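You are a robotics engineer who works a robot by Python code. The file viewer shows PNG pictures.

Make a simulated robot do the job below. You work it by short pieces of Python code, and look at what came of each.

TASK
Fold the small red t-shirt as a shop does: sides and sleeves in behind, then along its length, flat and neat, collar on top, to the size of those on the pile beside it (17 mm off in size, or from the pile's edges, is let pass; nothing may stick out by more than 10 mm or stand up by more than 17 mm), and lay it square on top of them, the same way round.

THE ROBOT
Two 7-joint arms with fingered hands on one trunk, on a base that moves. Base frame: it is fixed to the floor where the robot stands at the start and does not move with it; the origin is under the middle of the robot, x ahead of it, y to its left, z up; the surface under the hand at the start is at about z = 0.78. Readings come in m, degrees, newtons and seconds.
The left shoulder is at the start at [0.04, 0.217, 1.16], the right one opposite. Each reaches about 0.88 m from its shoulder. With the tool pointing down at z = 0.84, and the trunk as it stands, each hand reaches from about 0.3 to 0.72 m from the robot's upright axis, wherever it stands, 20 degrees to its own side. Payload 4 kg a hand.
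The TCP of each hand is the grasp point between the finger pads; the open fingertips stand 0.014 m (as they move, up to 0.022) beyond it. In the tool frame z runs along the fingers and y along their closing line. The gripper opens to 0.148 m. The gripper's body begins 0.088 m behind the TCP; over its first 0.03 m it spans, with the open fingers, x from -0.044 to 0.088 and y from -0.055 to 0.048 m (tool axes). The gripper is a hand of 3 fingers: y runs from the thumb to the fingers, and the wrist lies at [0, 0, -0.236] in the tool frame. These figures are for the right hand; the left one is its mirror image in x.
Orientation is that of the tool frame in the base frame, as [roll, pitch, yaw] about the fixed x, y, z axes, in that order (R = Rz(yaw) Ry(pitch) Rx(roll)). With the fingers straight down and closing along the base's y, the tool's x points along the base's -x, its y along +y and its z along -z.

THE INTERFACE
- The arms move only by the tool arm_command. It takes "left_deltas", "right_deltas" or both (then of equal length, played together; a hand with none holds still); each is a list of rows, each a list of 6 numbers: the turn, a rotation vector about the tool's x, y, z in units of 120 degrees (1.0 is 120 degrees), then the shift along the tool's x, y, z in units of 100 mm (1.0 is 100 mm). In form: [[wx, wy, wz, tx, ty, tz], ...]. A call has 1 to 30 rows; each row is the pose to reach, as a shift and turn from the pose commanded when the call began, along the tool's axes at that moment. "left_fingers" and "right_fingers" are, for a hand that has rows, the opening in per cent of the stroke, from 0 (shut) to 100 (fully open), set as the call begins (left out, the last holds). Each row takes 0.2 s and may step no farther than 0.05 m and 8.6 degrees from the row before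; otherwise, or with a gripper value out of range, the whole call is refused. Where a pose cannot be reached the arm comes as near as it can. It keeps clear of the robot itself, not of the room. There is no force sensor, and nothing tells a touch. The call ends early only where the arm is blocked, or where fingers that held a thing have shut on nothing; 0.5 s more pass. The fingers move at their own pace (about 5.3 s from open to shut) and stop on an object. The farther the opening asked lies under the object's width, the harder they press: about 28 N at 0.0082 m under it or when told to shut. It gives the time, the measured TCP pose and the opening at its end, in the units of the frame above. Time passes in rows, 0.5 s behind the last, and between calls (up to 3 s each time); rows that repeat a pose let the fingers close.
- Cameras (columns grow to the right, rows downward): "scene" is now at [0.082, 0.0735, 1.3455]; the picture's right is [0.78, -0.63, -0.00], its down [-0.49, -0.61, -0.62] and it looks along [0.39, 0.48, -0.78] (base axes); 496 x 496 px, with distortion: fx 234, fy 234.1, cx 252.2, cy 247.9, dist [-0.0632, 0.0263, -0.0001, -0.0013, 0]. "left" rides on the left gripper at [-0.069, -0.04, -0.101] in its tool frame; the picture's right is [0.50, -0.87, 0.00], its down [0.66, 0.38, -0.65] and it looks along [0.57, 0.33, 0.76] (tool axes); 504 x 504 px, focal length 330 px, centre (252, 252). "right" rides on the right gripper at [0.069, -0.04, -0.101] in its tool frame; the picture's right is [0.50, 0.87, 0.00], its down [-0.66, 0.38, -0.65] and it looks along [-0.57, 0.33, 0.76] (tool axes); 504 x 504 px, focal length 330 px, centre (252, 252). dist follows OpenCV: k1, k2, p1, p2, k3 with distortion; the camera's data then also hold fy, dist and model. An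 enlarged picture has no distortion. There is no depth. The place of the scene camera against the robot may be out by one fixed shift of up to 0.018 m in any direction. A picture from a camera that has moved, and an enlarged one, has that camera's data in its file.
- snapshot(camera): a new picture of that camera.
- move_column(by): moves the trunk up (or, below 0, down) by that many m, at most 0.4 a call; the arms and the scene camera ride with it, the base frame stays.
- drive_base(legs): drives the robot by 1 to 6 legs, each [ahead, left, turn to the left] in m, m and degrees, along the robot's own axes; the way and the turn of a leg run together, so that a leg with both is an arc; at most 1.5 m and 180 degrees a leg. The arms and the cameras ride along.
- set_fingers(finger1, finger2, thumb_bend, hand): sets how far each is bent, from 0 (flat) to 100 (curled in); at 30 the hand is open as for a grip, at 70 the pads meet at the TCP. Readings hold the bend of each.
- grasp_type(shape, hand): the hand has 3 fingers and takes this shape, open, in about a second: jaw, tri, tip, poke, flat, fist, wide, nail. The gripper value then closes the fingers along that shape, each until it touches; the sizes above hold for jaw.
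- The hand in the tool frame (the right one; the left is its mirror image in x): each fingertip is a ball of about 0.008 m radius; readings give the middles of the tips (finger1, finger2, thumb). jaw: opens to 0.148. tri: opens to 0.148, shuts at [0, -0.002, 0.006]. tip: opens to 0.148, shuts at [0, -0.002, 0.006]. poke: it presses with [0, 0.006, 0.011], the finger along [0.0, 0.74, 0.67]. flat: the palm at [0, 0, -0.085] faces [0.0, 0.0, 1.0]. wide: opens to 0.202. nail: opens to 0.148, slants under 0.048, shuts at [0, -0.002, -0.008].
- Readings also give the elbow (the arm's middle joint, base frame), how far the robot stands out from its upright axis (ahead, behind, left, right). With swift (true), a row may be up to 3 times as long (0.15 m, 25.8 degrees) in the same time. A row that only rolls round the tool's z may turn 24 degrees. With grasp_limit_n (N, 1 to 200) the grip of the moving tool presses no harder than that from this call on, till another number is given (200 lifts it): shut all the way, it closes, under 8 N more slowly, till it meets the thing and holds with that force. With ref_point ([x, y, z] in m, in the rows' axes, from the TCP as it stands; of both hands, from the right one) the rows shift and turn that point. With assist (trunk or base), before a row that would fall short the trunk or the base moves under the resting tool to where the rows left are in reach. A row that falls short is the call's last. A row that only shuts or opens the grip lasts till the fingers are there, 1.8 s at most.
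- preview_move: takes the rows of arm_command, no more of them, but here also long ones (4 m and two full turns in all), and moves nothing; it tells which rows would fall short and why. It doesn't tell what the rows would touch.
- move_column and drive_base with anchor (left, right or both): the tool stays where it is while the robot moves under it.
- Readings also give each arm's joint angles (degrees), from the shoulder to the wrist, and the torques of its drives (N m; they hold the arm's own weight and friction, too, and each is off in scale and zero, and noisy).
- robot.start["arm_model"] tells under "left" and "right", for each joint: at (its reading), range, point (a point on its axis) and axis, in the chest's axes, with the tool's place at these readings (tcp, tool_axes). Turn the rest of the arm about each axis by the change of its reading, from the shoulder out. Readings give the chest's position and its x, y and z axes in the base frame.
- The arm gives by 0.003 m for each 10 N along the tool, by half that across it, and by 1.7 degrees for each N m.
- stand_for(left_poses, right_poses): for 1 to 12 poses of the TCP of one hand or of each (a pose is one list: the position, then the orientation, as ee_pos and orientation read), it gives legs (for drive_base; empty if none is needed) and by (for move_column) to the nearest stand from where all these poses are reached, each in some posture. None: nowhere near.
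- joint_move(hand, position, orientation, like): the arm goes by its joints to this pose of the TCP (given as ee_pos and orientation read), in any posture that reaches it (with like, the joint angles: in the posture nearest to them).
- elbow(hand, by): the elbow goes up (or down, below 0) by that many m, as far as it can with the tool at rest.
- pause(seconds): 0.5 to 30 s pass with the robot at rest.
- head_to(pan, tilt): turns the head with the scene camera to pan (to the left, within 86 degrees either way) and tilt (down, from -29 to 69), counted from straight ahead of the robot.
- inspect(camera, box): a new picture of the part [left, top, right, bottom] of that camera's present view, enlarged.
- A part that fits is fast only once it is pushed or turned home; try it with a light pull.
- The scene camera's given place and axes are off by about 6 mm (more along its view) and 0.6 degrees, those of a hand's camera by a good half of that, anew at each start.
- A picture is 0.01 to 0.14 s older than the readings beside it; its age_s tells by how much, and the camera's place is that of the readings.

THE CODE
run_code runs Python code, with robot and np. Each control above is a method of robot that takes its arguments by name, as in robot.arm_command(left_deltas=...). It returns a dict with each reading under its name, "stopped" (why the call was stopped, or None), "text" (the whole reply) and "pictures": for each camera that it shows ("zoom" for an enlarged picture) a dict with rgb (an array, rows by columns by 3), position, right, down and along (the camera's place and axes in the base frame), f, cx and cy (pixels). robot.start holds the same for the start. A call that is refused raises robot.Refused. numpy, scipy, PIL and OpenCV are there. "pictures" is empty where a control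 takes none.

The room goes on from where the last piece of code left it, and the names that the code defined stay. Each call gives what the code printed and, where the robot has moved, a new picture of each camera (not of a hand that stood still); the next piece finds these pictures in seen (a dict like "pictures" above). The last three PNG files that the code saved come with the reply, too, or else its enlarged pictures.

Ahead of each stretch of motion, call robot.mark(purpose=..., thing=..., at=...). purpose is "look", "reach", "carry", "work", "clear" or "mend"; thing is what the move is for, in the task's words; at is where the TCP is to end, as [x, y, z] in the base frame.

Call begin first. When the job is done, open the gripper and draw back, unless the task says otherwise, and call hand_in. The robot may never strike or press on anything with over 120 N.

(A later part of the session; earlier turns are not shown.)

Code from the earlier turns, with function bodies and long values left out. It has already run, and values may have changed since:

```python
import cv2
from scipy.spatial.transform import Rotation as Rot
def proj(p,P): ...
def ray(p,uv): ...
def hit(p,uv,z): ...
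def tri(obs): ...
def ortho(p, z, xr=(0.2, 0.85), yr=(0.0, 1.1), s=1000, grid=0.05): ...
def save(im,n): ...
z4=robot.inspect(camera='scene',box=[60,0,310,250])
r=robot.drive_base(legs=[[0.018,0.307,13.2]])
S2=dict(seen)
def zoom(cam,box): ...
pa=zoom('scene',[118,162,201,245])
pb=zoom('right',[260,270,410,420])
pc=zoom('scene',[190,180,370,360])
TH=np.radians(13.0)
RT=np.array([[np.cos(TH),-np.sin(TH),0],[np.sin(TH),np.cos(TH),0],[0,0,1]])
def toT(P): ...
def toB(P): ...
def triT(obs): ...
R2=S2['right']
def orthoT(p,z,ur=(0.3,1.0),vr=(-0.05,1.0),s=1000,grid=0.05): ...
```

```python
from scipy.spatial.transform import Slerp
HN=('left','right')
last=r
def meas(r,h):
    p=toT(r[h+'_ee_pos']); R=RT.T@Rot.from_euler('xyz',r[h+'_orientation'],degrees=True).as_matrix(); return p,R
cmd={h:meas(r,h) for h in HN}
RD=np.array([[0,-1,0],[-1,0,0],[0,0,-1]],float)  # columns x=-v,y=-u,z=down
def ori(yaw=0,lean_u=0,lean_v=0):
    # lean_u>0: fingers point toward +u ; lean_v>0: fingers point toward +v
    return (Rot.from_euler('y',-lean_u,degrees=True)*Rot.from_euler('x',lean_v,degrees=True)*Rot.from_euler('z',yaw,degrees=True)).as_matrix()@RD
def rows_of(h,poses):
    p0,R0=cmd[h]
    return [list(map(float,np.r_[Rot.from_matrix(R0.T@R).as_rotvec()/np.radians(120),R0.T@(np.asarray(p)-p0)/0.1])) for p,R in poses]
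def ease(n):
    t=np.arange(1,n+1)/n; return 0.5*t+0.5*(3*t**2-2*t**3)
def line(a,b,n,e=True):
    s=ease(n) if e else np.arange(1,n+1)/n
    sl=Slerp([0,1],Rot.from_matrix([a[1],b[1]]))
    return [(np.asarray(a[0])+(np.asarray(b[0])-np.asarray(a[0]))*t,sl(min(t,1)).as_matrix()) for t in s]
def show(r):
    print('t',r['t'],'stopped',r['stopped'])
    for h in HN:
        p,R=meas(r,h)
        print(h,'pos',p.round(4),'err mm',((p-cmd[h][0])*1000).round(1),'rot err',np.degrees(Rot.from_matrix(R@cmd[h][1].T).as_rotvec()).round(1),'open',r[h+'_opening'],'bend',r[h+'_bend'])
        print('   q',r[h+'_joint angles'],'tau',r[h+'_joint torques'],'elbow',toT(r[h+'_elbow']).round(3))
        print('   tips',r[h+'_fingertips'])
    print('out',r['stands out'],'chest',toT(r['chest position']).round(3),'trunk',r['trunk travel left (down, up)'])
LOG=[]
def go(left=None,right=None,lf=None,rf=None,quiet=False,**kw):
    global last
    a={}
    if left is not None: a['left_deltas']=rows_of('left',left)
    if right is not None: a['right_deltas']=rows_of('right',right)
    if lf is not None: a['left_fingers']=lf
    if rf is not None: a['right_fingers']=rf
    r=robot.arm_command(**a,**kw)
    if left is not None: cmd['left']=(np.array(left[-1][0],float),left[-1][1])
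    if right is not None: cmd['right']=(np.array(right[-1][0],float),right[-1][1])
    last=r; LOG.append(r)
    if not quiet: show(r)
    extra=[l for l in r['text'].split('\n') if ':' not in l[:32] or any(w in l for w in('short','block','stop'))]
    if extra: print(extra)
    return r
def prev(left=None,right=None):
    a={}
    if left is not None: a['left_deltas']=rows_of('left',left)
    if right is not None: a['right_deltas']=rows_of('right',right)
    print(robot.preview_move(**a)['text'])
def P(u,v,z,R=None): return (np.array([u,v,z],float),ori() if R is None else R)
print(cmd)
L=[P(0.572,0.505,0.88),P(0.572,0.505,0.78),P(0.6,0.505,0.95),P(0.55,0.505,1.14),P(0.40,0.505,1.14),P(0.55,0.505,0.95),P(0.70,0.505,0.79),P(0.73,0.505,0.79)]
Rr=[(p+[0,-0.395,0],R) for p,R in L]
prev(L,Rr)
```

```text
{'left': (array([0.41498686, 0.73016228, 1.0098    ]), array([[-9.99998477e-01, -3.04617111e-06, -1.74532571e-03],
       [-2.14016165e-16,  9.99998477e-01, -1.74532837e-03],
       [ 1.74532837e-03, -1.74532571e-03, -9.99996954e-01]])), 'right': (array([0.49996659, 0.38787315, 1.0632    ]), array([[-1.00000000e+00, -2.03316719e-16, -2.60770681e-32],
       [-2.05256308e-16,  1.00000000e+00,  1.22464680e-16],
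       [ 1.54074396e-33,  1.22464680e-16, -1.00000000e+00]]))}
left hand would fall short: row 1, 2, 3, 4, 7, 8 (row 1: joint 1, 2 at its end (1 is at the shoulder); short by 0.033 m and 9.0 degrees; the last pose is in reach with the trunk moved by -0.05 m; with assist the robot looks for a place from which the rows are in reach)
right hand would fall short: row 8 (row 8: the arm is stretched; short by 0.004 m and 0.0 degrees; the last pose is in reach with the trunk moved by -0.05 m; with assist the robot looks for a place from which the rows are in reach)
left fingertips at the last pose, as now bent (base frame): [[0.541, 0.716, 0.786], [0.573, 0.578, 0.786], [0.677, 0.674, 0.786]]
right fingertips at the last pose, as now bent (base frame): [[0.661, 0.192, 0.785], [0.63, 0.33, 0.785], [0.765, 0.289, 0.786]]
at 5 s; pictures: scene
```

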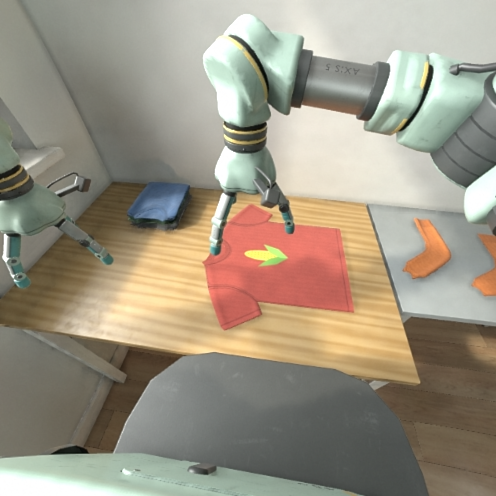

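```python
from scipy.optimize import least_squares
AM=robot.start['arm_model']
def fk_chest(h,q):
    m=AM[h]; R=np.eye(3); t=np.zeros(3); pts=[]
    for i in range(7):
        a=np.array(m['axis'][i]);a=a/np.linalg.norm(a); p=np.array(m['point'][i])
        pts.append(R@p+t)
        Ri=Rot.from_rotvec(a*np.radians(q[i]-m['at'][i])).as_matrix()
        t=R@(p-Ri@p)+t; R=R@Ri
    TA=np.array(m['tool_axes']).T
    return R@np.array(m['tcp'])+t,R@TA,np.array(pts)
def chestT(r): return toT(r['chest position']),RT.T@np.array(r['chest axes']).T
def fk(h,q,ch):
    p,R,pts=fk_chest(h,q); return ch[0]+ch[1]@p,ch[1]@R,ch[0]+pts@ch[1].T
ch=chestT(last)
for h in HN:
    p,R,pts=fk(h,last[h+'_joint angles'],ch); print(h,p.round(4),cmd[h][0].round(4),pts[3].round(3),toT(last[h+'_elbow']).round(3)); print(R.round(2))
def ik(h,pose,ch,q0,elbz=None,w=0.002):
    rg=np.array(AM[h]['range'])
    q0=np.clip(q0,rg[:,0]+3.1,rg[:,1]-3.1)
    def f(q):
        p,R,pts=fk(h,q,ch)
        e=list((p-pose[0])*100)+list(Rot.from_matrix(R@pose[1].T).as_rotvec()*30)+list((q-q0)*w)
        if elbz is not None: e.append((pts[3][2]-elbz)*10)
        return e
    s=least_squares(f,q0,bounds=(rg[:,0]+3,rg[:,1]-3))
    p,R,pts=fk(h,s.x,ch)
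    return s.x,np.linalg.norm(p-pose[0]),pts[3]
rng=np.random.default_rng(0)
for h,pose in (('left',L[0]),('right',Rr[0])):
    sols=[]
    for k in range(25):
        rg=np.array(AM[h]['range']); q,e,el=ik(h,pose,ch,rng.uniform(rg[:,0],rg[:,1]),w=0.0005)
        if e<0.002: sols.append((q,el))
    for q,el in sorted(sols,key=lambda s:s[1][2]): print(h,q.round(0),el.round(2))
```

```text
left [0.4114 0.7284 1.013 ] [0.415  0.7302 1.0098] [0.17  0.858 1.304] [0.17  0.859 1.304]
[[-1. -0.  0.]
 [-0.  1.  0.]
 [-0.  0. -1.]]
right [0.4958 0.3856 1.0661] [0.5    0.3879 1.0632] [0.442 0.113 1.272] [0.442 0.114 1.272]
[[-1.  0.  0.]
 [ 0.  1.  0.]
 [-0.  0. -1.]]
left [  67.   33.  -61.   95.  122. -135.  -75.] [0.39 0.71 1.05]
left [ 111.   28. -134.   95.  -90.   66.   36.] [0.41 0.68 1.26]
left [ 116.   23. -144.   95.  -78.   57.   35.] [0.41 0.65 1.29]
right [  65.   34.  -59.   96. -161.  137.    1.] [ 0.39 -0.09  1.04]
right [  92.   38. -101.   96. -118.   96.   29.] [ 0.4  -0.1   1.16]
right [ 103.   35. -119.   96.  122.  -80. -101.] [ 0.4  -0.09  1.22]
right [ 107.   33. -126.   95.  -98.   74.   35.] [ 0.41 -0.08  1.24]
right [ 109.   31. -130.   95.  -94.   70.   35.] [ 0.41 -0.07  1.25]
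at 5 s; pictures: none, as the robot has not moved
```

```python
qL,e,el=ik('left',P(0.572,0.505,0.90),ch,np.array([95,37,-105,95,-112,90,30.]))
print(qL.round(1),e,el)
q0=np.array(last['left_joint angles'])
for t in np.linspace(0,1,11):
    p,R,pts=fk('left',q0+(qL-q0)*t,ch); print(round(t,1),p.round(3),R[:,2].round(2),'elbow',pts[3].round(2),'wrist',pts[5].round(2))
# window sill
print(triT([(S2['scene'],(60,147)),(z4['pictures']['zoom'],(228,165))]))
print(triT([(S2['scene'],(113,182)),(z4['pictures']['zoom'],(296,252))]))
```

```text
[  97.4   35.9 -106.2   95.7 -112.8   92.8   30.7] 2.1556377489235923e-07 [0.40406921 0.72087899 1.19262042]
0.0 [0.411 0.728 1.013] [ 0.  0. -1.] elbow [0.17 0.86 1.3 ] wrist [0.41 0.73 1.25]
0.1 [0.401 0.757 0.991] [ 0.03 -0.09 -1.  ] elbow [0.13 0.88 1.26] wrist [0.39 0.78 1.23]
0.2 [0.397 0.764 0.959] [ 0.06 -0.2  -0.98] elbow [0.12 0.89 1.22] wrist [0.38 0.81 1.19]
0.3 [0.404 0.749 0.923] [ 0.06 -0.3  -0.95] elbow [0.12 0.9  1.17] wrist [0.39 0.82 1.15]
0.4 [0.421 0.716 0.891] [ 0.05 -0.39 -0.92] elbow [0.14 0.89 1.12] wrist [0.41 0.81 1.11]
0.5 [0.444 0.669 0.869] [ 0.01 -0.45 -0.89] elbow [0.18 0.88 1.09] wrist [0.44 0.78 1.08]
0.6 [0.469 0.618 0.857] [-0.04 -0.47 -0.88] elbow [0.23 0.86 1.07] wrist [0.48 0.73 1.06]
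0.7 [0.494 0.57  0.855] [-0.08 -0.43 -0.9 ] elbow [0.28 0.83 1.07] wrist [0.51 0.67 1.07]
0.8 [0.517 0.532 0.861] [-0.1  -0.34 -0.94] elbow [0.33 0.8  1.1 ] wrist [0.54 0.61 1.08]
0.9 [0.542 0.509 0.875] [-0.08 -0.19 -0.98] elbow [0.38 0.76 1.14] wrist [0.56 0.55 1.11]
1.0 [0.572 0.505 0.9  ] [-0.  0. -1.] elbow [0.4  0.72 1.19] wrist [0.57 0.51 1.14]
(array([0.8392, 1.0798, 1.0076]), array([0.0015, 0.0015]))
(array([1.084 , 1.1677, 0.7096]), array([0.0016, 0.0016]))
at 5 s; pictures: none, as the robot has not moved
```

```python
robot.mark(purpose='reach',thing='red t-shirt hem',at=list(toB([0.572,0.11,0.90])))
go(right=line(cmd['right'],P(0.572,0.11,0.90),14),rf=45)
robot.mark(purpose='reach',thing='red t-shirt shoulder',at=list(toB([0.572,0.505,0.90])))
def jmove(h,pose,like):
    global last
    r=robot.joint_move(hand=h,position=list(map(float,toB(pose[0]))),orientation=list(map(float,Rot.from_matrix(RT@pose[1]).as_euler('xyz',degrees=True))),like=list(map(float,like)))
    cmd[h]=pose; last=r; show(r); return r
r=jmove('left',P(0.572,0.505,0.90),qL)
```

```text
t 8.6 stopped None
left pos [0.415  0.7307 1.0095] err mm [ 0.   0.5 -0.3] rot err [0. 0. 0.] open 0.1478 bend [30.0, 30.0, 30.0]
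   q [-17.9, 114.5, 16.5, 119.1, -97.7, 91.1, -82.9] tau [8.56, 14.26, 5.85, -1.77, -0.25, 0.0, 0.18] elbow [0.169 0.859 1.303]
   tips [[-0.0707, 0.0414, 0.006], [0.0709, 0.041, 0.0055], [0.0009, -0.0813, 0.0056]]
right pos [0.5706 0.1092 0.9016] err mm [-1.4 -0.8  1.6] rot err [-0.1 -0.1  0. ] open 0.067 bend [52.0, 52.0, 52.0]
   q [99.1, 38.0, -107.8, 97.6, -112.0, 91.8, 30.5] tau [24.4, 3.69, 9.24, -2.56, -0.35, 0.07, 0.13] elbow [ 0.397 -0.105  1.199]
   tips [[0.036, 0.021, 0.0059], [-0.0357, 0.0215, 0.0061], [-0.0007, -0.0419, 0.0055]]
out [0.59, 0.28, 0.63, 0.49] chest [0.057 0.315 1.16 ] trunk [-0.331, 0.175]
["right joints allow a turn about the tool's z of: [170.0, -200.0]"]
t 14.1 stopped None
left pos [0.5721 0.5043 0.9003] err mm [ 0.1 -0.7  0.3] rot err [-0.2  0.2 -0.1] open 0.1478 bend [30.0, 30.0, 30.0]
   q [97.1, 36.5, -104.9, 97.0, -113.7, 94.0, 31.0] tau [19.23, 0.89, 6.49, 0.26, -0.24, 0.09, 0.22] elbow [0.402 0.725 1.191]
   tips [[-0.0707, 0.0414, 0.006], [0.0709, 0.041, 0.0055], [0.0009, -0.0813, 0.0056]]
right pos [0.5706 0.1084 0.9014] err mm [-1.4 -1.6  1.4] rot err [ 0.  -0.1 -0. ] open 0.067 bend [52.0, 52.0, 52.0]
   q [99.2, 38.2, -107.8, 97.9, -112.0, 91.8, 30.7] tau [23.4, 3.4, 9.27, -2.87, -0.31, 0.1, 0.06] elbow [ 0.395 -0.106  1.2  ]
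   tips [[0.036, 0.021, 0.0059], [-0.0357, 0.0215, 0.0061], [-0.0007, -0.0419, 0.0055]]
out [0.61, 0.28, 0.48, 0.5] chest [0.059 0.314 1.159] trunk [-0.331, 0.175]
at 14 s; pictures: scene, right, left
```

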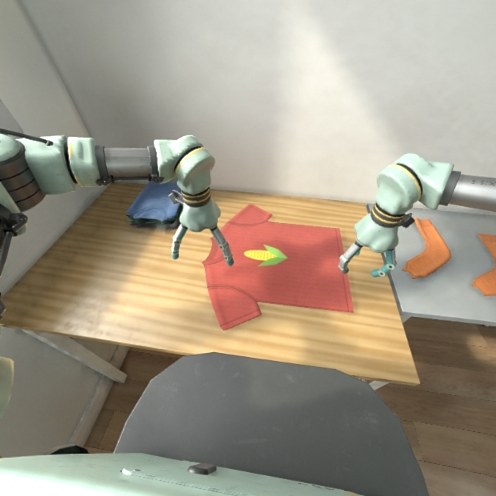

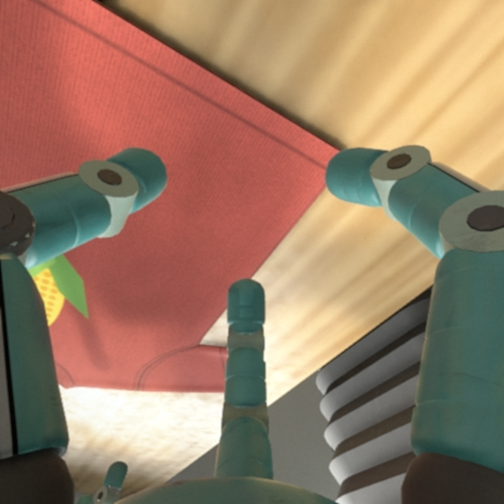

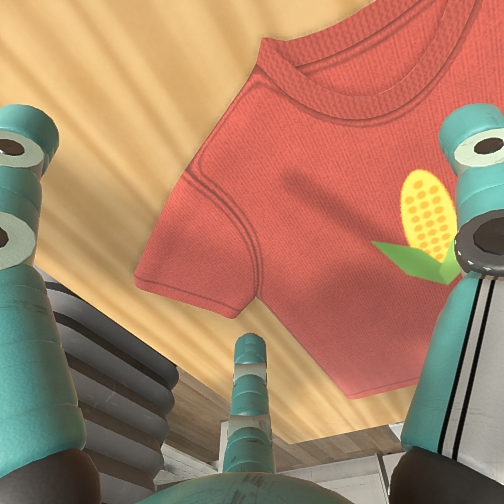

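```python
S3=dict(seen); r3=last
sa=zoom('scene',[190,180,370,360])
def crops(p,uvs,half=20,k=8):
    out=[]
    for uv in uvs:
        M=np.array([[k,0,-(uv[0]-half)*k],[0,k,-(uv[1]-half)*k]],float)
        c=cv2.warpAffine(np.ascontiguousarray(p['rgb']),M,(2*half*k,2*half*k),flags=cv2.INTER_CUBIC)
        cv2.drawMarker(c,(half*k,half*k),(0,0,255),cv2.MARKER_CROSS,15,1); out.append(c)
    return out
def sheet(cs,n=5):
    while len(cs)%n: cs.append(np.zeros_like(cs[0]))
    return np.vstack([np.hstack(cs[i:i+n]) for i in range(0,len(cs),n)])
save(sa['rgb'],'o0.png')
obsL={'neckN':(263,38),'tipN':(134,287),'cuffN':(236,319),'pitN':(257,297),'leafN':(371,241),'hemN':(351,399),'leafB':(449,284)}
obsR={'pitN':(199,344),'leafN':(89,319)}
save(sheet(crops(S3['left'],obsL.values(),12,10)+crops(S3['right'],obsR.values(),12,10)),'o1.png')
save(np.hstack([orthoT(S3['left'],0.765,vr=(0,0.6),ur=(0.35,0.8),s=1200),orthoT(S3['right'],0.765,vr=(0,0.6),ur=(0.35,0.8),s=1200)]),'o2.png')
print(triT([(S3['left'],obsL['pitN']),(S3['right'],obsR['pitN'])]),triT([(S3['left'],obsL['leafN']),(S3['right'],obsR['leafN'])]))
```

```text
(array([0.4947, 0.3577, 0.7831]), array([0.0031, 0.0031])) (array([0.6143, 0.3705, 0.7837]), array([0.0042, 0.0042]))
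at 14 s; pictures: o0.png, o1.png, o2.png
```

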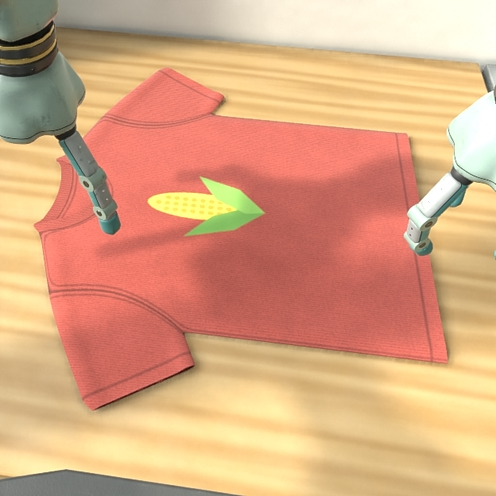

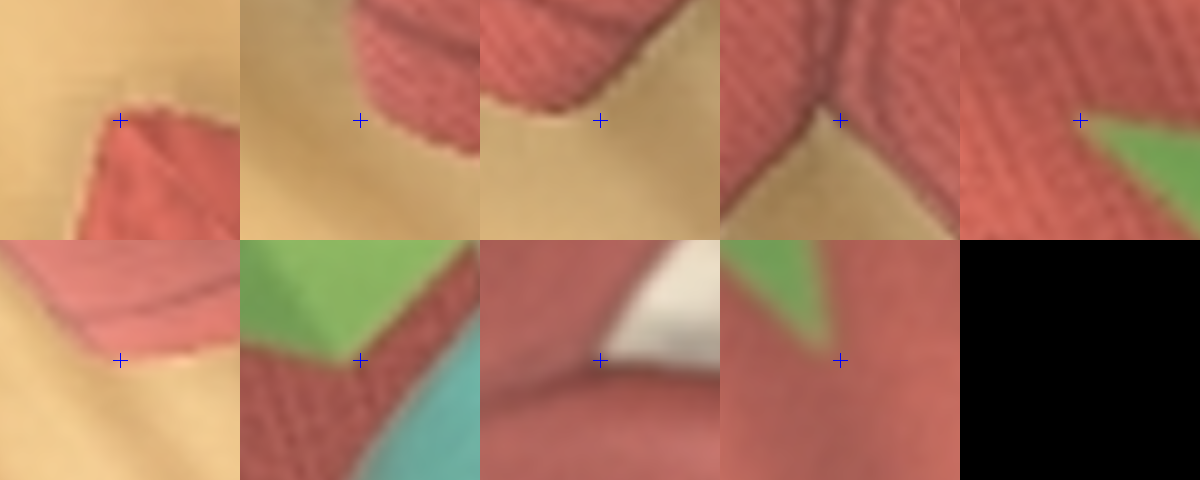

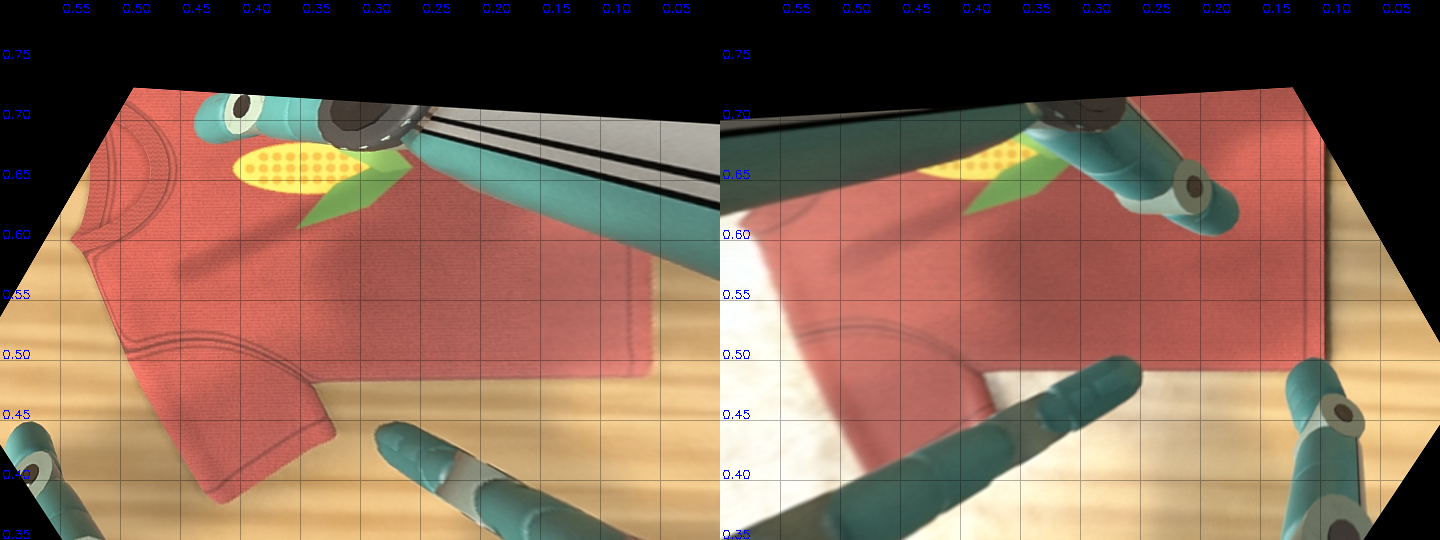

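```python
obsS={'neckN':(33,225),'pitN':(184,331),'leafN':(184,236),'leafF':(199,177),'leafB':(264,213),'hemN':(447,361),'hemF':(408,134),'tipN':(93,410),'cuffN':(194,366),'tipF':(163,68),'cuffF':(224,99),'pitF':(212,114)}
obsR2={'leafB':(101,146),'leafF':(155,206),'leafN':(188,150),'neckN':(309,207),'pitN':(224,40),'neckF':(267,257),'tipF':(157,309),'cuffF':(110,272)}
save(sheet(crops(sa,obsS.values(),12,10)+crops(S2['right'],obsR2.values(),12,10)),'o1.png')
fa=zoom('scene',[160,205,243,288]); fb=zoom('scene',[325,215,408,298])
def tipsB(r,h):
    p=np.array(r[h+'_ee_pos']);R=Rot.from_euler('xyz',r[h+'_orientation'],degrees=True).as_matrix()
    return p+np.array(r[h+'_fingertips'])@R.T
ims=[]
for p,h in((fa,'left'),(fb,'right')):
    im=p['rgb'].copy()
    for t in tipsB(r3,h):
        uv=proj(p,t); rad=0.008*p['f']/((t-p['position'])@p['along']); print(h,uv.round(1),rad)
        cv2.circle(im,tuple(int(x) for x in uv),int(rad),(0,0,255),1)
    ims.append(cv2.resize(im,None,fx=1.5,fy=1.5,interpolation=cv2.INTER_CUBIC))
save(np.hstack(ims),'o2.png')
```

```text
left [100.2 288. ] 18.465566449050577
left [420.8 321.8] 18.90563755772651
left [331.1 113.4] 16.43997506484302
right [304.4 319. ] 18.940392051742542
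right [129.8 301.3] 18.72240399746635
right [191.2 198.9] 17.55384272312376
at 14 s; pictures: o1.png, o2.png
```

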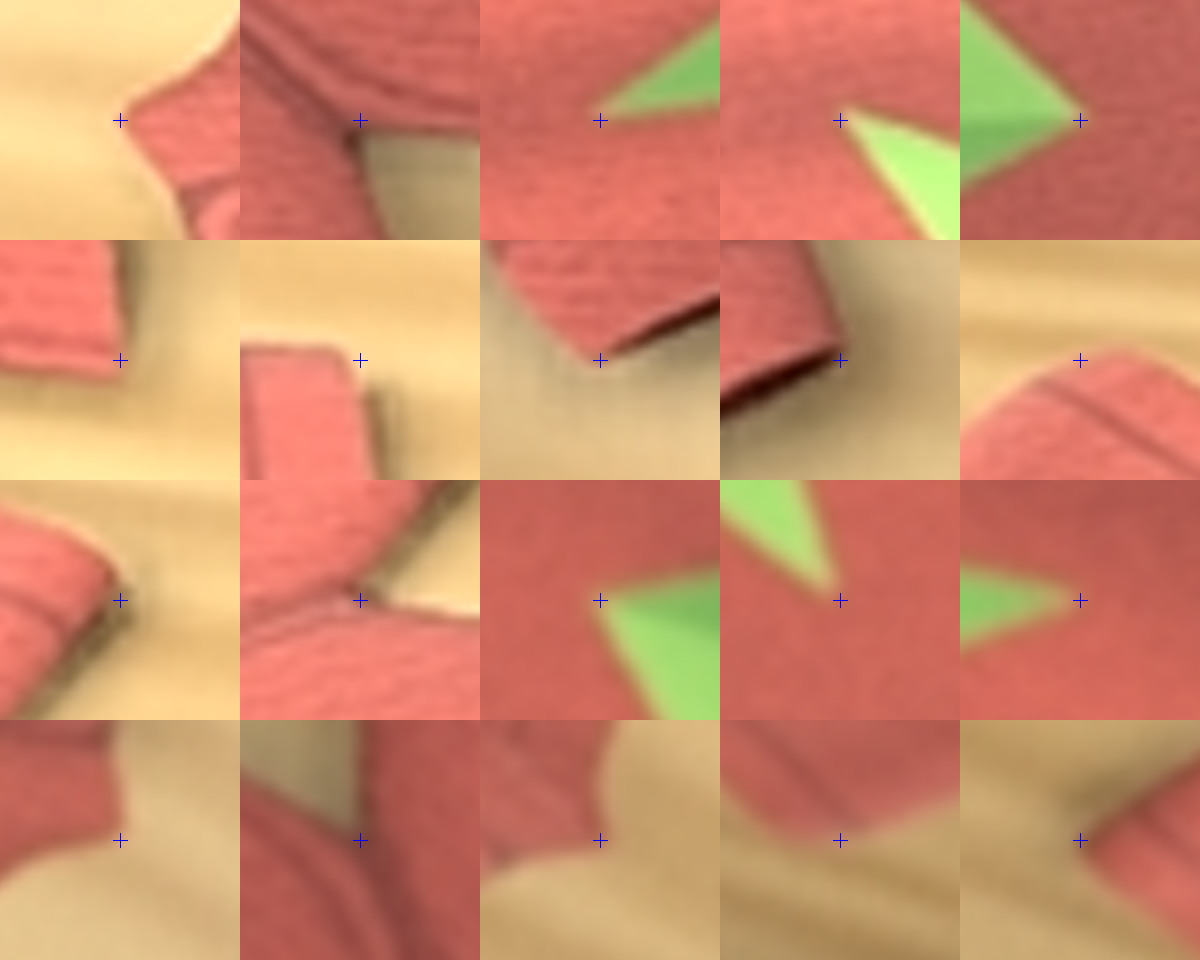

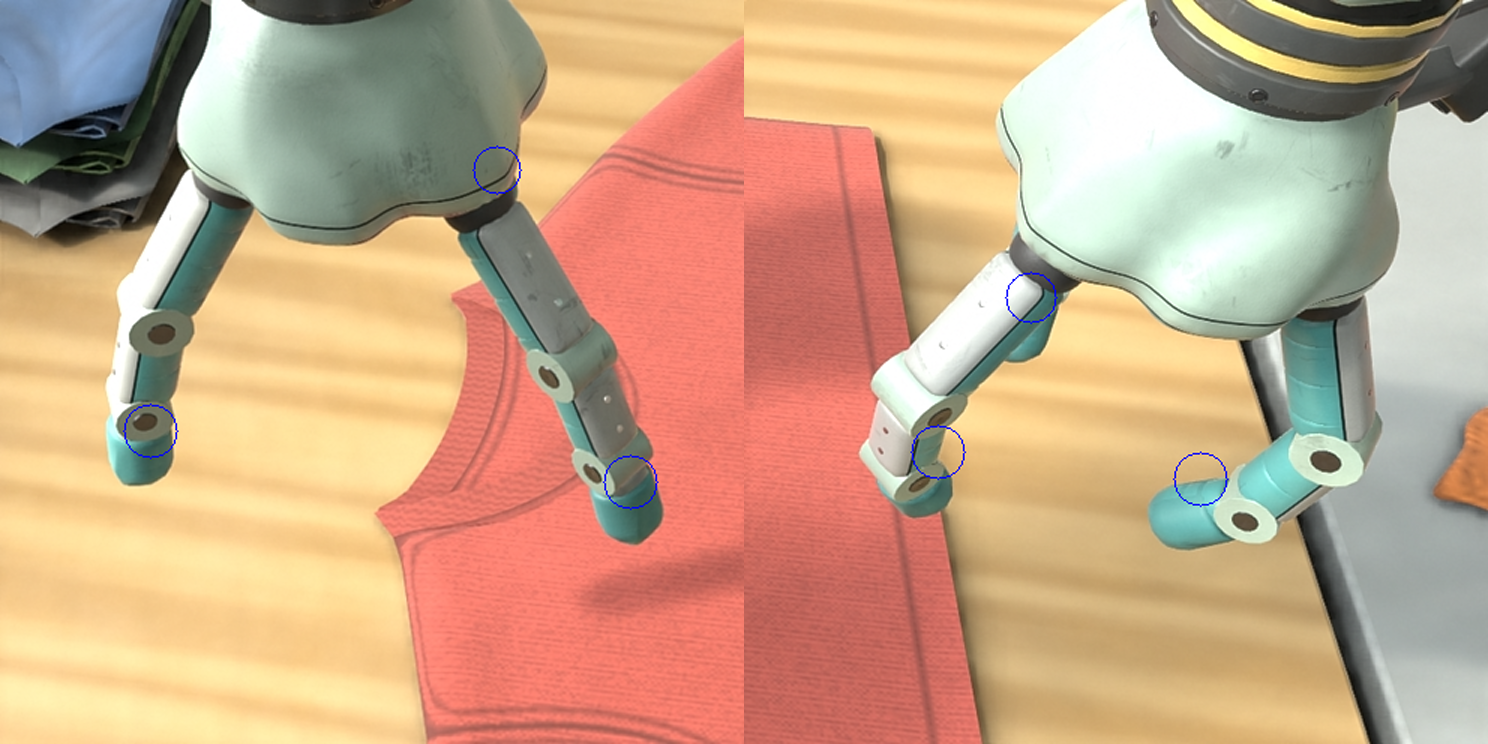

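```python
obsS={'neckN':(33,224.3),'pitN':(183.5,332),'leafN':(183,236),'leafF':(198.7,175.5),'leafB':(265,213),'hemN':(447.3,363),'hemF':(406.5,133),'tipN':(92.5,410.5),'cuffN':(194.3,364.5),'tipF':(167.5,66.5),'cuffF':(224,97),'pitF':(211,113.5)}
obsR2={'leafB':(100,145.8),'leafF':(155,206),'leafN':(188.3,150),'neckN':(309.6,206),'pitN':(223.8,39.5),'neckF':(268,257.5),'tipF':(156,310),'cuffF':(110,272)}
obsL={'neckN':(262,36.5),'pitN':(255,295),'leafN':(370.5,240.5),'hemN':(349.5,398.5),'leafB':(447.3,285),'cuffN':(231.5,318.5)}
obsR={'pitN':(198,345),'leafN':(88.3,319.2)}
OB=[('scene',sa,obsS),('right',S2['right'],obsR2),('left',S3['left'],obsL),('right',S3['right'],obsR),('scene',fa,{'neckF':(451/1.5,297/1.5),'neckN':(375/1.5,514/1.5)})]
tl=tipsB(r3,'left');tr=tipsB(r3,'right')
KN=[('scene',fa,tl[0],np.array((139,458))/1.5),('scene',fa,tl[1],np.array((627,515))/1.5),('scene',fb,tr[0],np.array((434,520))/1.5),('scene',fb,tr[1],np.array((178,490))/1.5),('scene',fb,tr[2],np.array((278,335))/1.5)]
def corr(p,c):
    q=dict(p); A=np.array([p['right'],p['down'],p['along']]).T
    q['position']=p['position']+A@c[:3]
    A2=A@Rot.from_rotvec(c[3:]).as_matrix(); q['right'],q['down'],q['along']=A2.T
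    return q
def bundle(OB,KN,planar=True):
    names=sorted({n for _,_,o in OB for n in o})
    X0=[]
    for n in names:
        for c,p,o in OB:
            if n in o: X0.append(hit(p,o[n],0.783)); break
    cams=['scene','left','right']
    def f(x):
        C={c:x[6*i:6*i+6] for i,c in enumerate(cams)}; h=x[18]; X=dict(zip(names,x[19:].reshape(-1,3))); e=[]
        for c,p,o in OB:
            q=corr(p,C[c])
            for n,uv in o.items():
                d=(X[n]-q['position'])@q['along']; sig=np.hypot(0.8,0.0008*p['f']/d)
                e+=list((proj(q,X[n])-uv)/sig)
        for c,p,Pk,uv in KN:
            q=corr(p,C[c]); d=(Pk-q['position'])@q['along']; e+=list((proj(q,Pk)-uv)/(0.002*p['f']/d))
        e+=list(C['scene'][:3]/0.010)+list(C['scene'][3:]/np.radians(0.5))
        for c in('left','right'): e+=list(C[c][:3]/0.0025)+list(C[c][3:]/np.radians(0.3))
        e+=[(X[n][2]-h)/0.0015 for n in names if not n.startswith('P_')]
        return np.array(e)
    s=least_squares(f,np.r_[np.zeros(18),0.783,np.ravel(X0)],x_scale=0.01)
    x=s.x; cov=np.linalg.inv(s.jac.T@s.jac)
    C={c:x[6*i:6*i+6] for i,c in enumerate(cams)}
    print('cost',s.cost*2,len(s.fun)-len(x),'h',x[18],np.sqrt(cov[18,18]))
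    for c in cams: print(c,(C[c][:3]*1000).round(1),np.degrees(C[c][3:]).round(2))
    X=dict(zip(names,toT(x[19:].reshape(-1,3))))
    for n in names: print(n,X[n].round(4))
    return C,X
pileS={'P_neckR':(271,355),'P_neckL':(106,339),'P_shL':(60,297),'P_gneckR':(275,379),'P_gyneckR':(282,413),'P_gyneckL':(125,394)}
pileR={'P_neckR':(314,165),'P_neckL':(465,225),'P_shL':(484,281),'P_gneckR':(308,136),'P_gyneckR':(305,94),'P_gyneckL':(444,156)}
OB+=[('scene',pa,pileS),('right',pb,pileR)]
CAL,X=bundle(OB,KN)
```

```text
cost 35.59009605331917 49 h 0.7853862343990752 0.0018352492839458544
scene [ 1.  -7.9 -2.8] [ 0.14  0.21 -0.28]
left [ 1.9  0.8 -1.2] [-0.18  0.16  0.02]
right [3.3 1.8 2.6] [-0.1   0.32 -0.25]
P_gneckR [0.7198 0.7122 0.8129]
P_gyneckL [0.7183 0.8152 0.7867]
P_gyneckR [0.7141 0.712  0.7902]
P_neckL [0.7184 0.8099 0.832 ]
P_neckR [0.7174 0.7073 0.8343]
P_shL [0.7466 0.852  0.8356]
cuffF [0.863  0.3438 0.7855]
cuffN [0.4561 0.3401 0.7873]
hemF [0.8254 0.0995 0.7854]
hemN [0.4976 0.094  0.784 ]
leafB [0.6595 0.2787 0.7857]
leafF [0.7082 0.3629 0.7855]
leafN [0.6121 0.37   0.7855]
neckF [0.71   0.5449 0.7851]
neckN [0.603  0.5436 0.7855]
pitF [0.8257 0.3596 0.7854]
pitN [0.4919 0.3556 0.7843]
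tipF [0.9182 0.4353 0.7855]
tipN [0.3996 0.4276 0.7854]
at 14 s; pictures: none, as the robot has not moved
```

```python
def C_(p,c): return corr(p,CAL[c])
def hitT(p,c,uv,z): return toT(hit(C_(p,c),uv,z)).round(4)
a=orthoT(C_(pa,'scene'),0.836,ur=(0.66,1.0),vr=(0.62,0.92),s=2000,grid=0.02)
b=orthoT(C_(pb,'right'),0.836,ur=(0.66,1.0),vr=(0.62,0.92),s=2000,grid=0.02)
save(np.hstack([a,b]),'o1.png')
for n,a_,b_ in [('shR',(346,325),(222,178)),('farR',(430,146),(26,352)),('farL',(190,124),(262,427))]:
    print(n,triT([(C_(pa,'scene'),a_),(C_(pb,'right'),b_)]))
```

```text
shR (array([0.7409, 0.6691, 0.8415]), array([0.0001, 0.0001]))
farR (array([0.9472, 0.6896, 0.8265]), array([0.0008, 0.0008]))
farL (array([0.9309, 0.8532, 0.8389]), array([0.0002, 0.0002]))
at 14 s; pictures: o1.png
```

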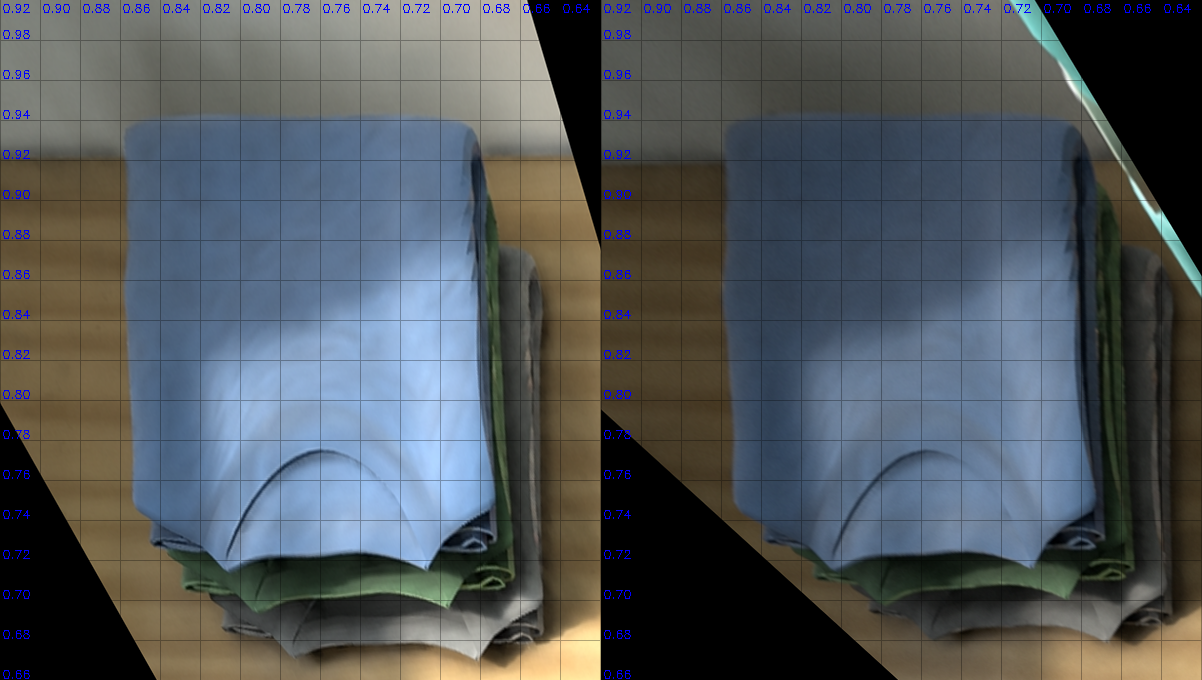

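```python
robot.mark(purpose='reach',thing='red t-shirt',at=list(toB([0.559,0.50,0.797])))
def app(a,b,n):
    t=np.arange(1,n+1)/n; s=1-(1-t)**2*(1+0.8*t)
    sl=Slerp([0,1],Rot.from_matrix([a[1],b[1]]))
    return [(a[0]+(b[0]-a[0])*x,sl(min(1,x)).as_matrix()) for x in s]
r=go(left=app(cmd['left'],P(0.559,0.50,0.797),15),right=app(cmd['right'],P(0.560,0.116,0.797),15),lf=45,rf=45)
```

```text
t 17.4 stopped None
left pos [0.5589 0.4998 0.7974] err mm [-0.1 -0.2  0.4] rot err [-0.2  0.2 -0.1] open 0.066 bend [52.0, 52.0, 52.0]
   q [85.5, 35.5, -106.3, 96.2, -120.5, 84.7, 37.6] tau [17.89, 1.14, 6.07, 0.4, -0.21, -0.03, 0.13] elbow [0.405 0.719 1.127]
   tips [[-0.0359, 0.0211, 0.0054], [0.0357, 0.0211, 0.0055], [-0.0001, -0.0411, 0.0052]]
right pos [0.5588 0.1152 0.7988] err mm [-1.2 -0.8  1.8] rot err [-0.  -0.1  0. ] open 0.067 bend [52.0, 52.0, 52.0]
   q [87.3, 36.7, -109.0, 96.7, -118.8, 82.5, 37.6] tau [22.74, 4.04, 8.83, -1.81, -0.3, -0.06, 0.08] elbow [ 0.402 -0.098  1.136]
   tips [[0.036, 0.021, 0.0059], [-0.0357, 0.0215, 0.0061], [-0.0007, -0.0419, 0.0055]]
out [0.58, 0.28, 0.48, 0.49] chest [0.059 0.314 1.159] trunk [-0.331, 0.175]
["left joints allow a turn about the tool's z of: [210.0, -160.0]", "right joints allow a turn about the tool's z of: [160.0, -210.0]"]
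at 17 s; pictures: scene, right, left
```

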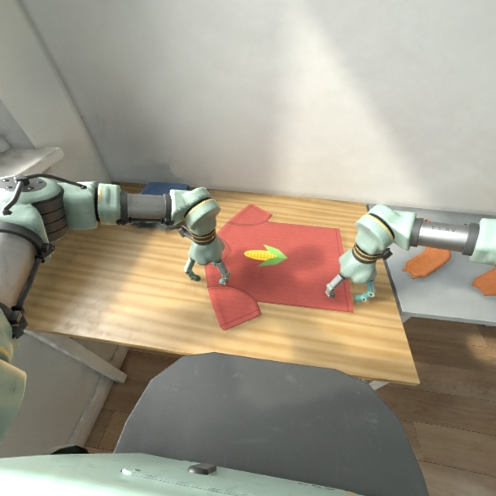

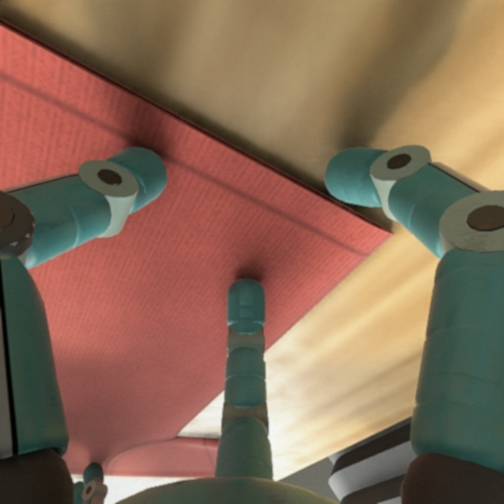

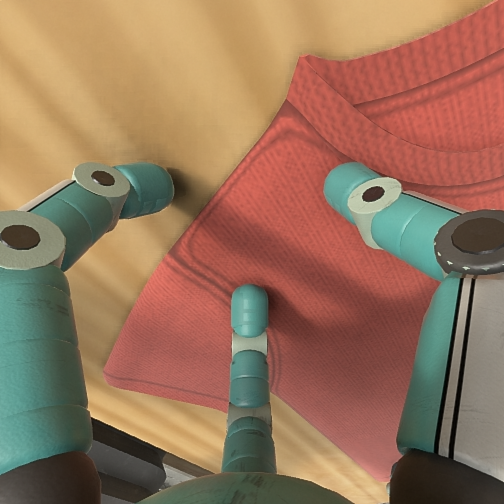

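```python
S4=dict(seen)
r=go(left=line(cmd['left'],P(0.559,0.50,0.7935),2),right=line(cmd['right'],P(0.560,0.116,0.7925),2))
```

```text
t 18.1 stopped None
left pos [0.5592 0.4994 0.796 ] err mm [ 0.2 -0.6  2.5] rot err [-0.3  0.1 -0. ] open 0.066 bend [52.0, 52.0, 52.0]
   q [85.2, 35.3, -106.3, 95.8, -120.5, 84.5, 37.5] tau [16.29, 0.43, 5.43, 0.44, -0.22, -0.14, 0.13] elbow [0.406 0.718 1.125]
   tips [[-0.0359, 0.0211, 0.0054], [0.0358, 0.0208, 0.0061], [-0.0001, -0.0411, 0.0052]]
right pos [0.559  0.1152 0.7963] err mm [-1.  -0.8  3.8] rot err [ 0.1 -0.1  0.1] open 0.0672 bend [52.0, 52.0, 52.0]
   q [86.9, 36.7, -108.9, 96.3, -118.8, 82.2, 37.5] tau [20.47, 3.94, 7.65, -2.07, -0.46, -0.08, 0.09] elbow [ 0.402 -0.098  1.134]
   tips [[0.036, 0.021, 0.0059], [-0.0357, 0.0215, 0.0061], [-0.0007, -0.0419, 0.0055]]
out [0.58, 0.28, 0.48, 0.49] chest [0.058 0.314 1.159] trunk [-0.331, 0.175]
["left joints allow a turn about the tool's z of: [210.0, -160.0]", "right joints allow a turn about the tool's z of: [160.0, -210.0]"]
at 18 s; pictures: scene
```

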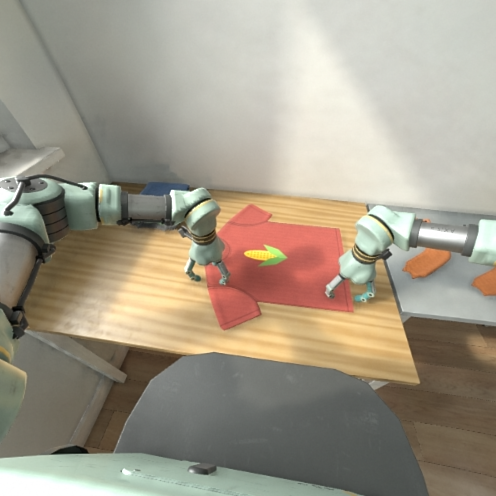

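```python
robot.mark(purpose='work',thing='red t-shirt (pinch at shoulder and hem)',at=list(toB([0.559,0.50,0.795])))
r=go(left=[cmd['left']]*3,right=[cmd['right']]*3,lf=0,rf=0)
```

```text
t 22.3 stopped None
left pos [0.5598 0.4987 0.7959] err mm [ 0.8 -1.3  2.4] rot err [-0.  -0.  -0.2] open 0.0036 bend [68.0, 68.0, 70.0]
   q [85.3, 35.1, -106.4, 95.8, -120.8, 84.6, 37.6] tau [15.74, 1.79, 4.75, 0.31, -0.23, 0.27, 0.19] elbow [0.407 0.717 1.126]
   tips [[-0.0078, 0.0093, 0.006], [0.0131, 0.0082, 0.001], [0.0001, -0.0008, 0.0049]]
right pos [0.5594 0.1156 0.7956] err mm [-0.6 -0.4  3.1] rot err [ 0.1 -0.2  0.1] open 0.0091 bend [71.0, 68.0, 70.0]
   q [86.9, 36.6, -109.0, 96.3, -119.0, 82.1, 37.6] tau [20.96, 4.74, 6.79, -2.09, -0.26, 0.45, 0.06] elbow [ 0.402 -0.097  1.133]
   tips [[-0.001, 0.0087, 0.0067], [-0.0138, 0.0077, -0.0002], [0.0008, -0.006, 0.0039]]
out [0.57, 0.28, 0.48, 0.49] chest [0.058 0.314 1.159] trunk [-0.331, 0.175]
["left joints allow a turn about the tool's z of: [210.0, -160.0]", "right joints allow a turn about the tool's z of: [160.0, -210.0]"]
at 22 s; pictures: scene, right, left
```

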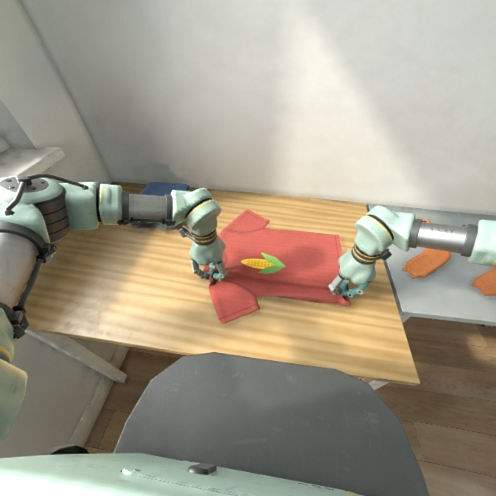

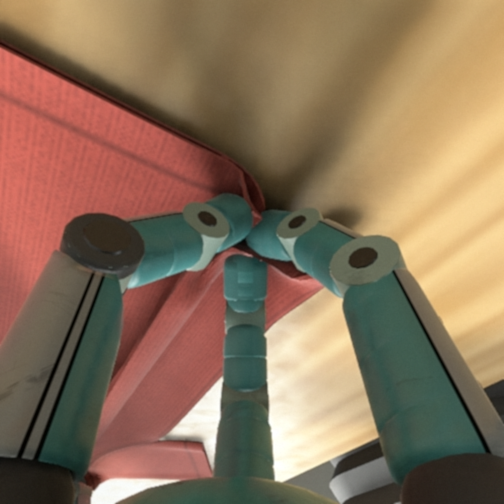

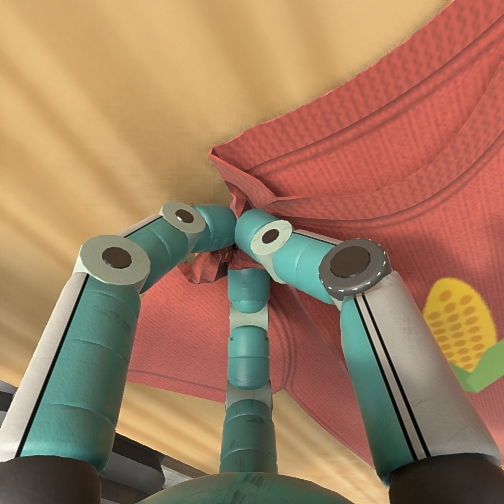

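```python
a=zoom('right',[170,140,350,320]);b=zoom('left',[150,130,330,310]);c=zoom('scene',[190,180,380,370])
save(np.hstack([a['rgb'],b['rgb']]),'o1.png');save(c['rgb'],'o2.png')
```

```text
at 22 s; pictures: o1.png, o2.png
```

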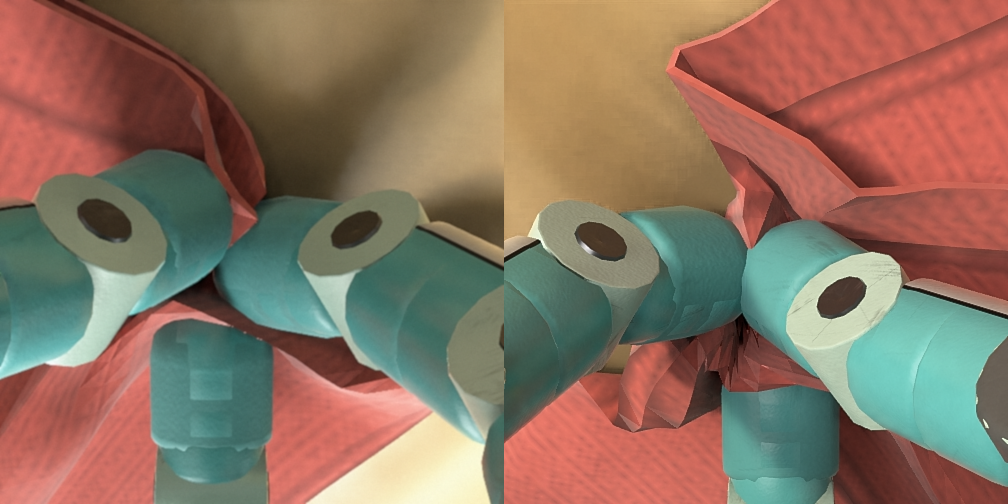

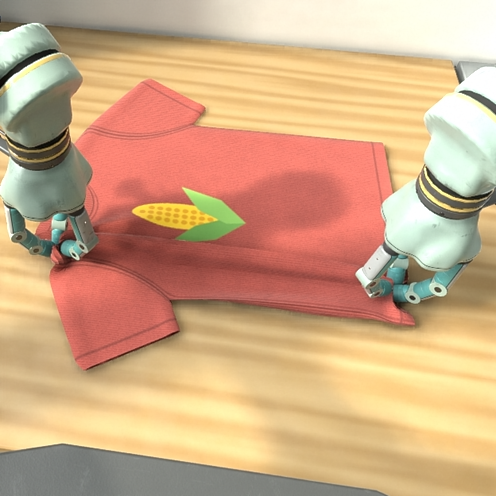

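```python
def both(u,z,vl=0.50,vr=0.116,R=None): return P(u,vl,z,R),P(u,vr,z-0.001,R)
pts=[(0.55,0.9),(0.50,1.0),(0.44,1.1),(0.39,1.16),(0.37,1.14),(0.45,1.05),(0.55,0.95),(0.65,0.85),(0.71,0.80),(0.725,0.80)]
prev([both(*p)[0] for p in pts],[both(*p)[1] for p in pts])
ch=chestT(last)
for h,i in(('left',0),('right',1)):
    q=np.array(last[h+'_joint angles'])
    for p in pts:
        q,e,el=ik(h,both(*p)[i],ch,q); print(h,p,q.round(0),round(e,4),el.round(2))
```

```text
every row is in reach
left fingertips at the last pose, as now bent (base frame): [[0.583, 0.656, 0.794], [0.589, 0.636, 0.799], [0.595, 0.651, 0.795]]
right fingertips at the last pose, as now bent (base frame): [[0.67, 0.274, 0.794], [0.668, 0.287, 0.8], [0.685, 0.276, 0.796]]
left (0.55, 0.9) [  97.   38. -104.  102. -115.   94.   35.] 0.0 [0.4  0.73 1.19]
left (0.5, 1.0) [ 108.   42. -101.  112. -109.  104.   36.] 0.0 [0.37 0.75 1.25]
left (0.44, 1.1) [ 121.   44.  -95.  118. -101.  115.   36.] 0.0 [0.34 0.76 1.3 ]
left (0.39, 1.16) [129.  45. -91. 120. -94. 122.  37.] 0.0 [0.31 0.76 1.34]
left (0.37, 1.14) [127.  46. -89. 127. -93. 119.  43.] 0.0 [0.31 0.77 1.33]
left (0.45, 1.05) [ 115.   44.  -97.  121. -105.  109.   40.] 0.0 [0.35 0.76 1.28]
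left (0.55, 0.95) [ 102.   38. -104.  102. -112.   99.   32.] 0.0 [0.39 0.73 1.22]
left (0.65, 0.85) [  90.   26. -105.   70. -111.   90.   17.] 0.0 [0.43 0.66 1.15]
left (0.71, 0.8) [  82.   13. -104.   37. -108.   89.   -2.] 0.0 [0.45 0.58 1.11]
left (0.725, 0.8) [  81.    5. -104.   19. -106.   91.  -14.] 0.0 [0.45 0.53 1.09]
right (0.55, 0.9) [  98.   38. -107.  102. -113.   92.   35.] 0.0 [ 0.4  -0.11  1.19]
right (0.5, 1.0) [ 110.   42. -104.  112. -108.  102.   36.] 0.0 [ 0.37 -0.13  1.25]
right (0.44, 1.1) [123.  45. -98. 118. -99. 113.  36.] 0.0 [ 0.33 -0.14  1.31]
right (0.39, 1.16) [131.  45. -94. 121. -93. 120.  36.] 0.0 [ 0.3  -0.14  1.34]
right (0.37, 1.14) [130.  47. -92. 127. -92. 117.  42.] 0.0 [ 0.3  -0.15  1.33]
right (0.45, 1.05) [ 117.   45. -100.  121. -103.  107.   39.] 0.0 [ 0.34 -0.14  1.28]
right (0.55, 0.95) [ 104.   38. -106.  102. -110.   97.   32.] 0.0 [ 0.39 -0.11  1.22]
right (0.65, 0.85) [  91.   27. -108.   71. -109.   88.   17.] 0.0 [ 0.43 -0.04  1.16]
right (0.71, 0.8) [  83.   14. -106.   37. -106.   88.   -2.] 0.0 [0.45 0.04 1.11]
right (0.725, 0.8) [  81.    6. -106.   20. -104.   91.  -14.] 0.0 [0.45 0.08 1.1 ]
at 22 s; pictures: scene
```

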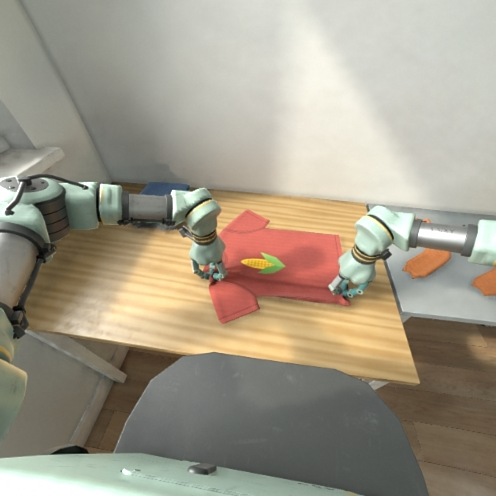

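```python
robot.mark(purpose='work',thing='red t-shirt (lift by the fold line to turn it over)',at=list(toB([0.555,0.50,0.93])))
l,rr=both(0.555,0.93)
r=go(left=line(cmd['left'],l,8),right=line(cmd['right'],rr,8))
c=zoom('scene',[170,150,410,390])
```

```text
t 24.4 stopped None
left pos [0.5545 0.4998 0.9305] err mm [-0.5 -0.2  0.5] rot err [ 0.   0.1 -0.1] open 0.0034 bend [68.0, 68.0, 70.0]
   q [101.1, 37.4, -104.9, 101.7, -112.2, 96.2, 33.2] tau [18.38, 0.17, 6.2, -1.16, -0.39, 0.27, 0.1] elbow [0.396 0.73  1.212]
   tips [[-0.0073, 0.0099, 0.0054], [0.0131, 0.0082, 0.001], [0.0001, -0.0008, 0.0049]]
right pos [0.5536 0.1148 0.9303] err mm [-1.4 -1.2  1.3] rot err [-0.  -0.1  0. ] open 0.0055 bend [71.0, 68.0, 70.0]
   q [101.9, 39.2, -106.1, 102.3, -111.8, 95.4, 32.5] tau [23.77, 3.25, 9.15, -3.44, -0.51, 0.33, 0.08] elbow [ 0.39  -0.112  1.214]
   tips [[-0.0017, 0.0099, 0.0057], [-0.0148, 0.0083, 0.0001], [-0.0003, -0.0051, 0.0048]]
out [0.56, 0.28, 0.49, 0.5] chest [0.058 0.314 1.159] trunk [-0.331, 0.175]
["left joints allow a turn about the tool's z of: [200.0, -170.0]", "right joints allow a turn about the tool's z of: [170.0, -200.0]"]
at 25 s; pictures: scene, right, left, 040_zoom.png
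```

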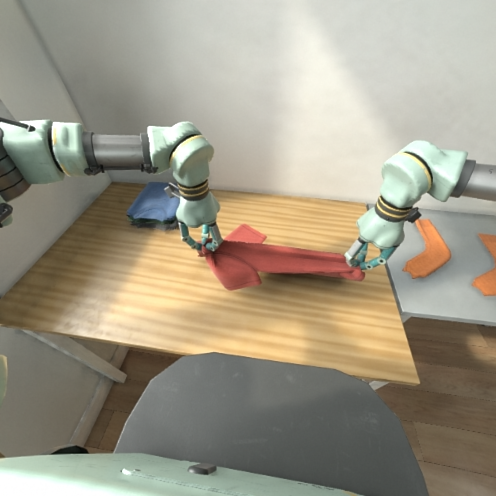

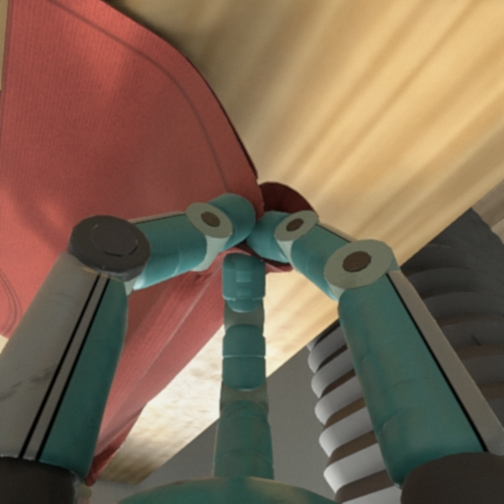

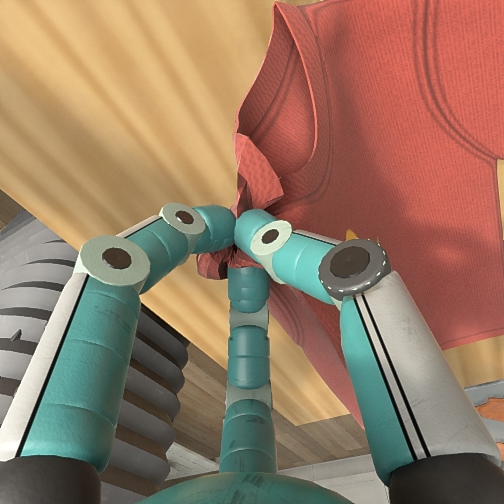

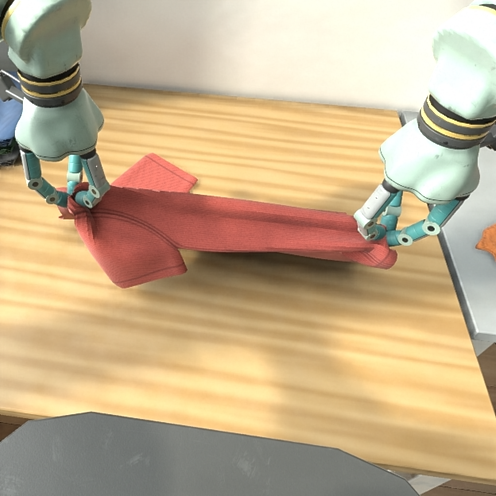

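```python
a=zoom('right',[150,80,370,300]);b=zoom('scene',[310,220,393,303]);c=zoom('scene',[180,220,273,313])
save(np.hstack([a['rgb'][:496],b['rgb'],c['rgb']]),'o1.png')
```

```text
at 26 s; pictures: o1.png
```

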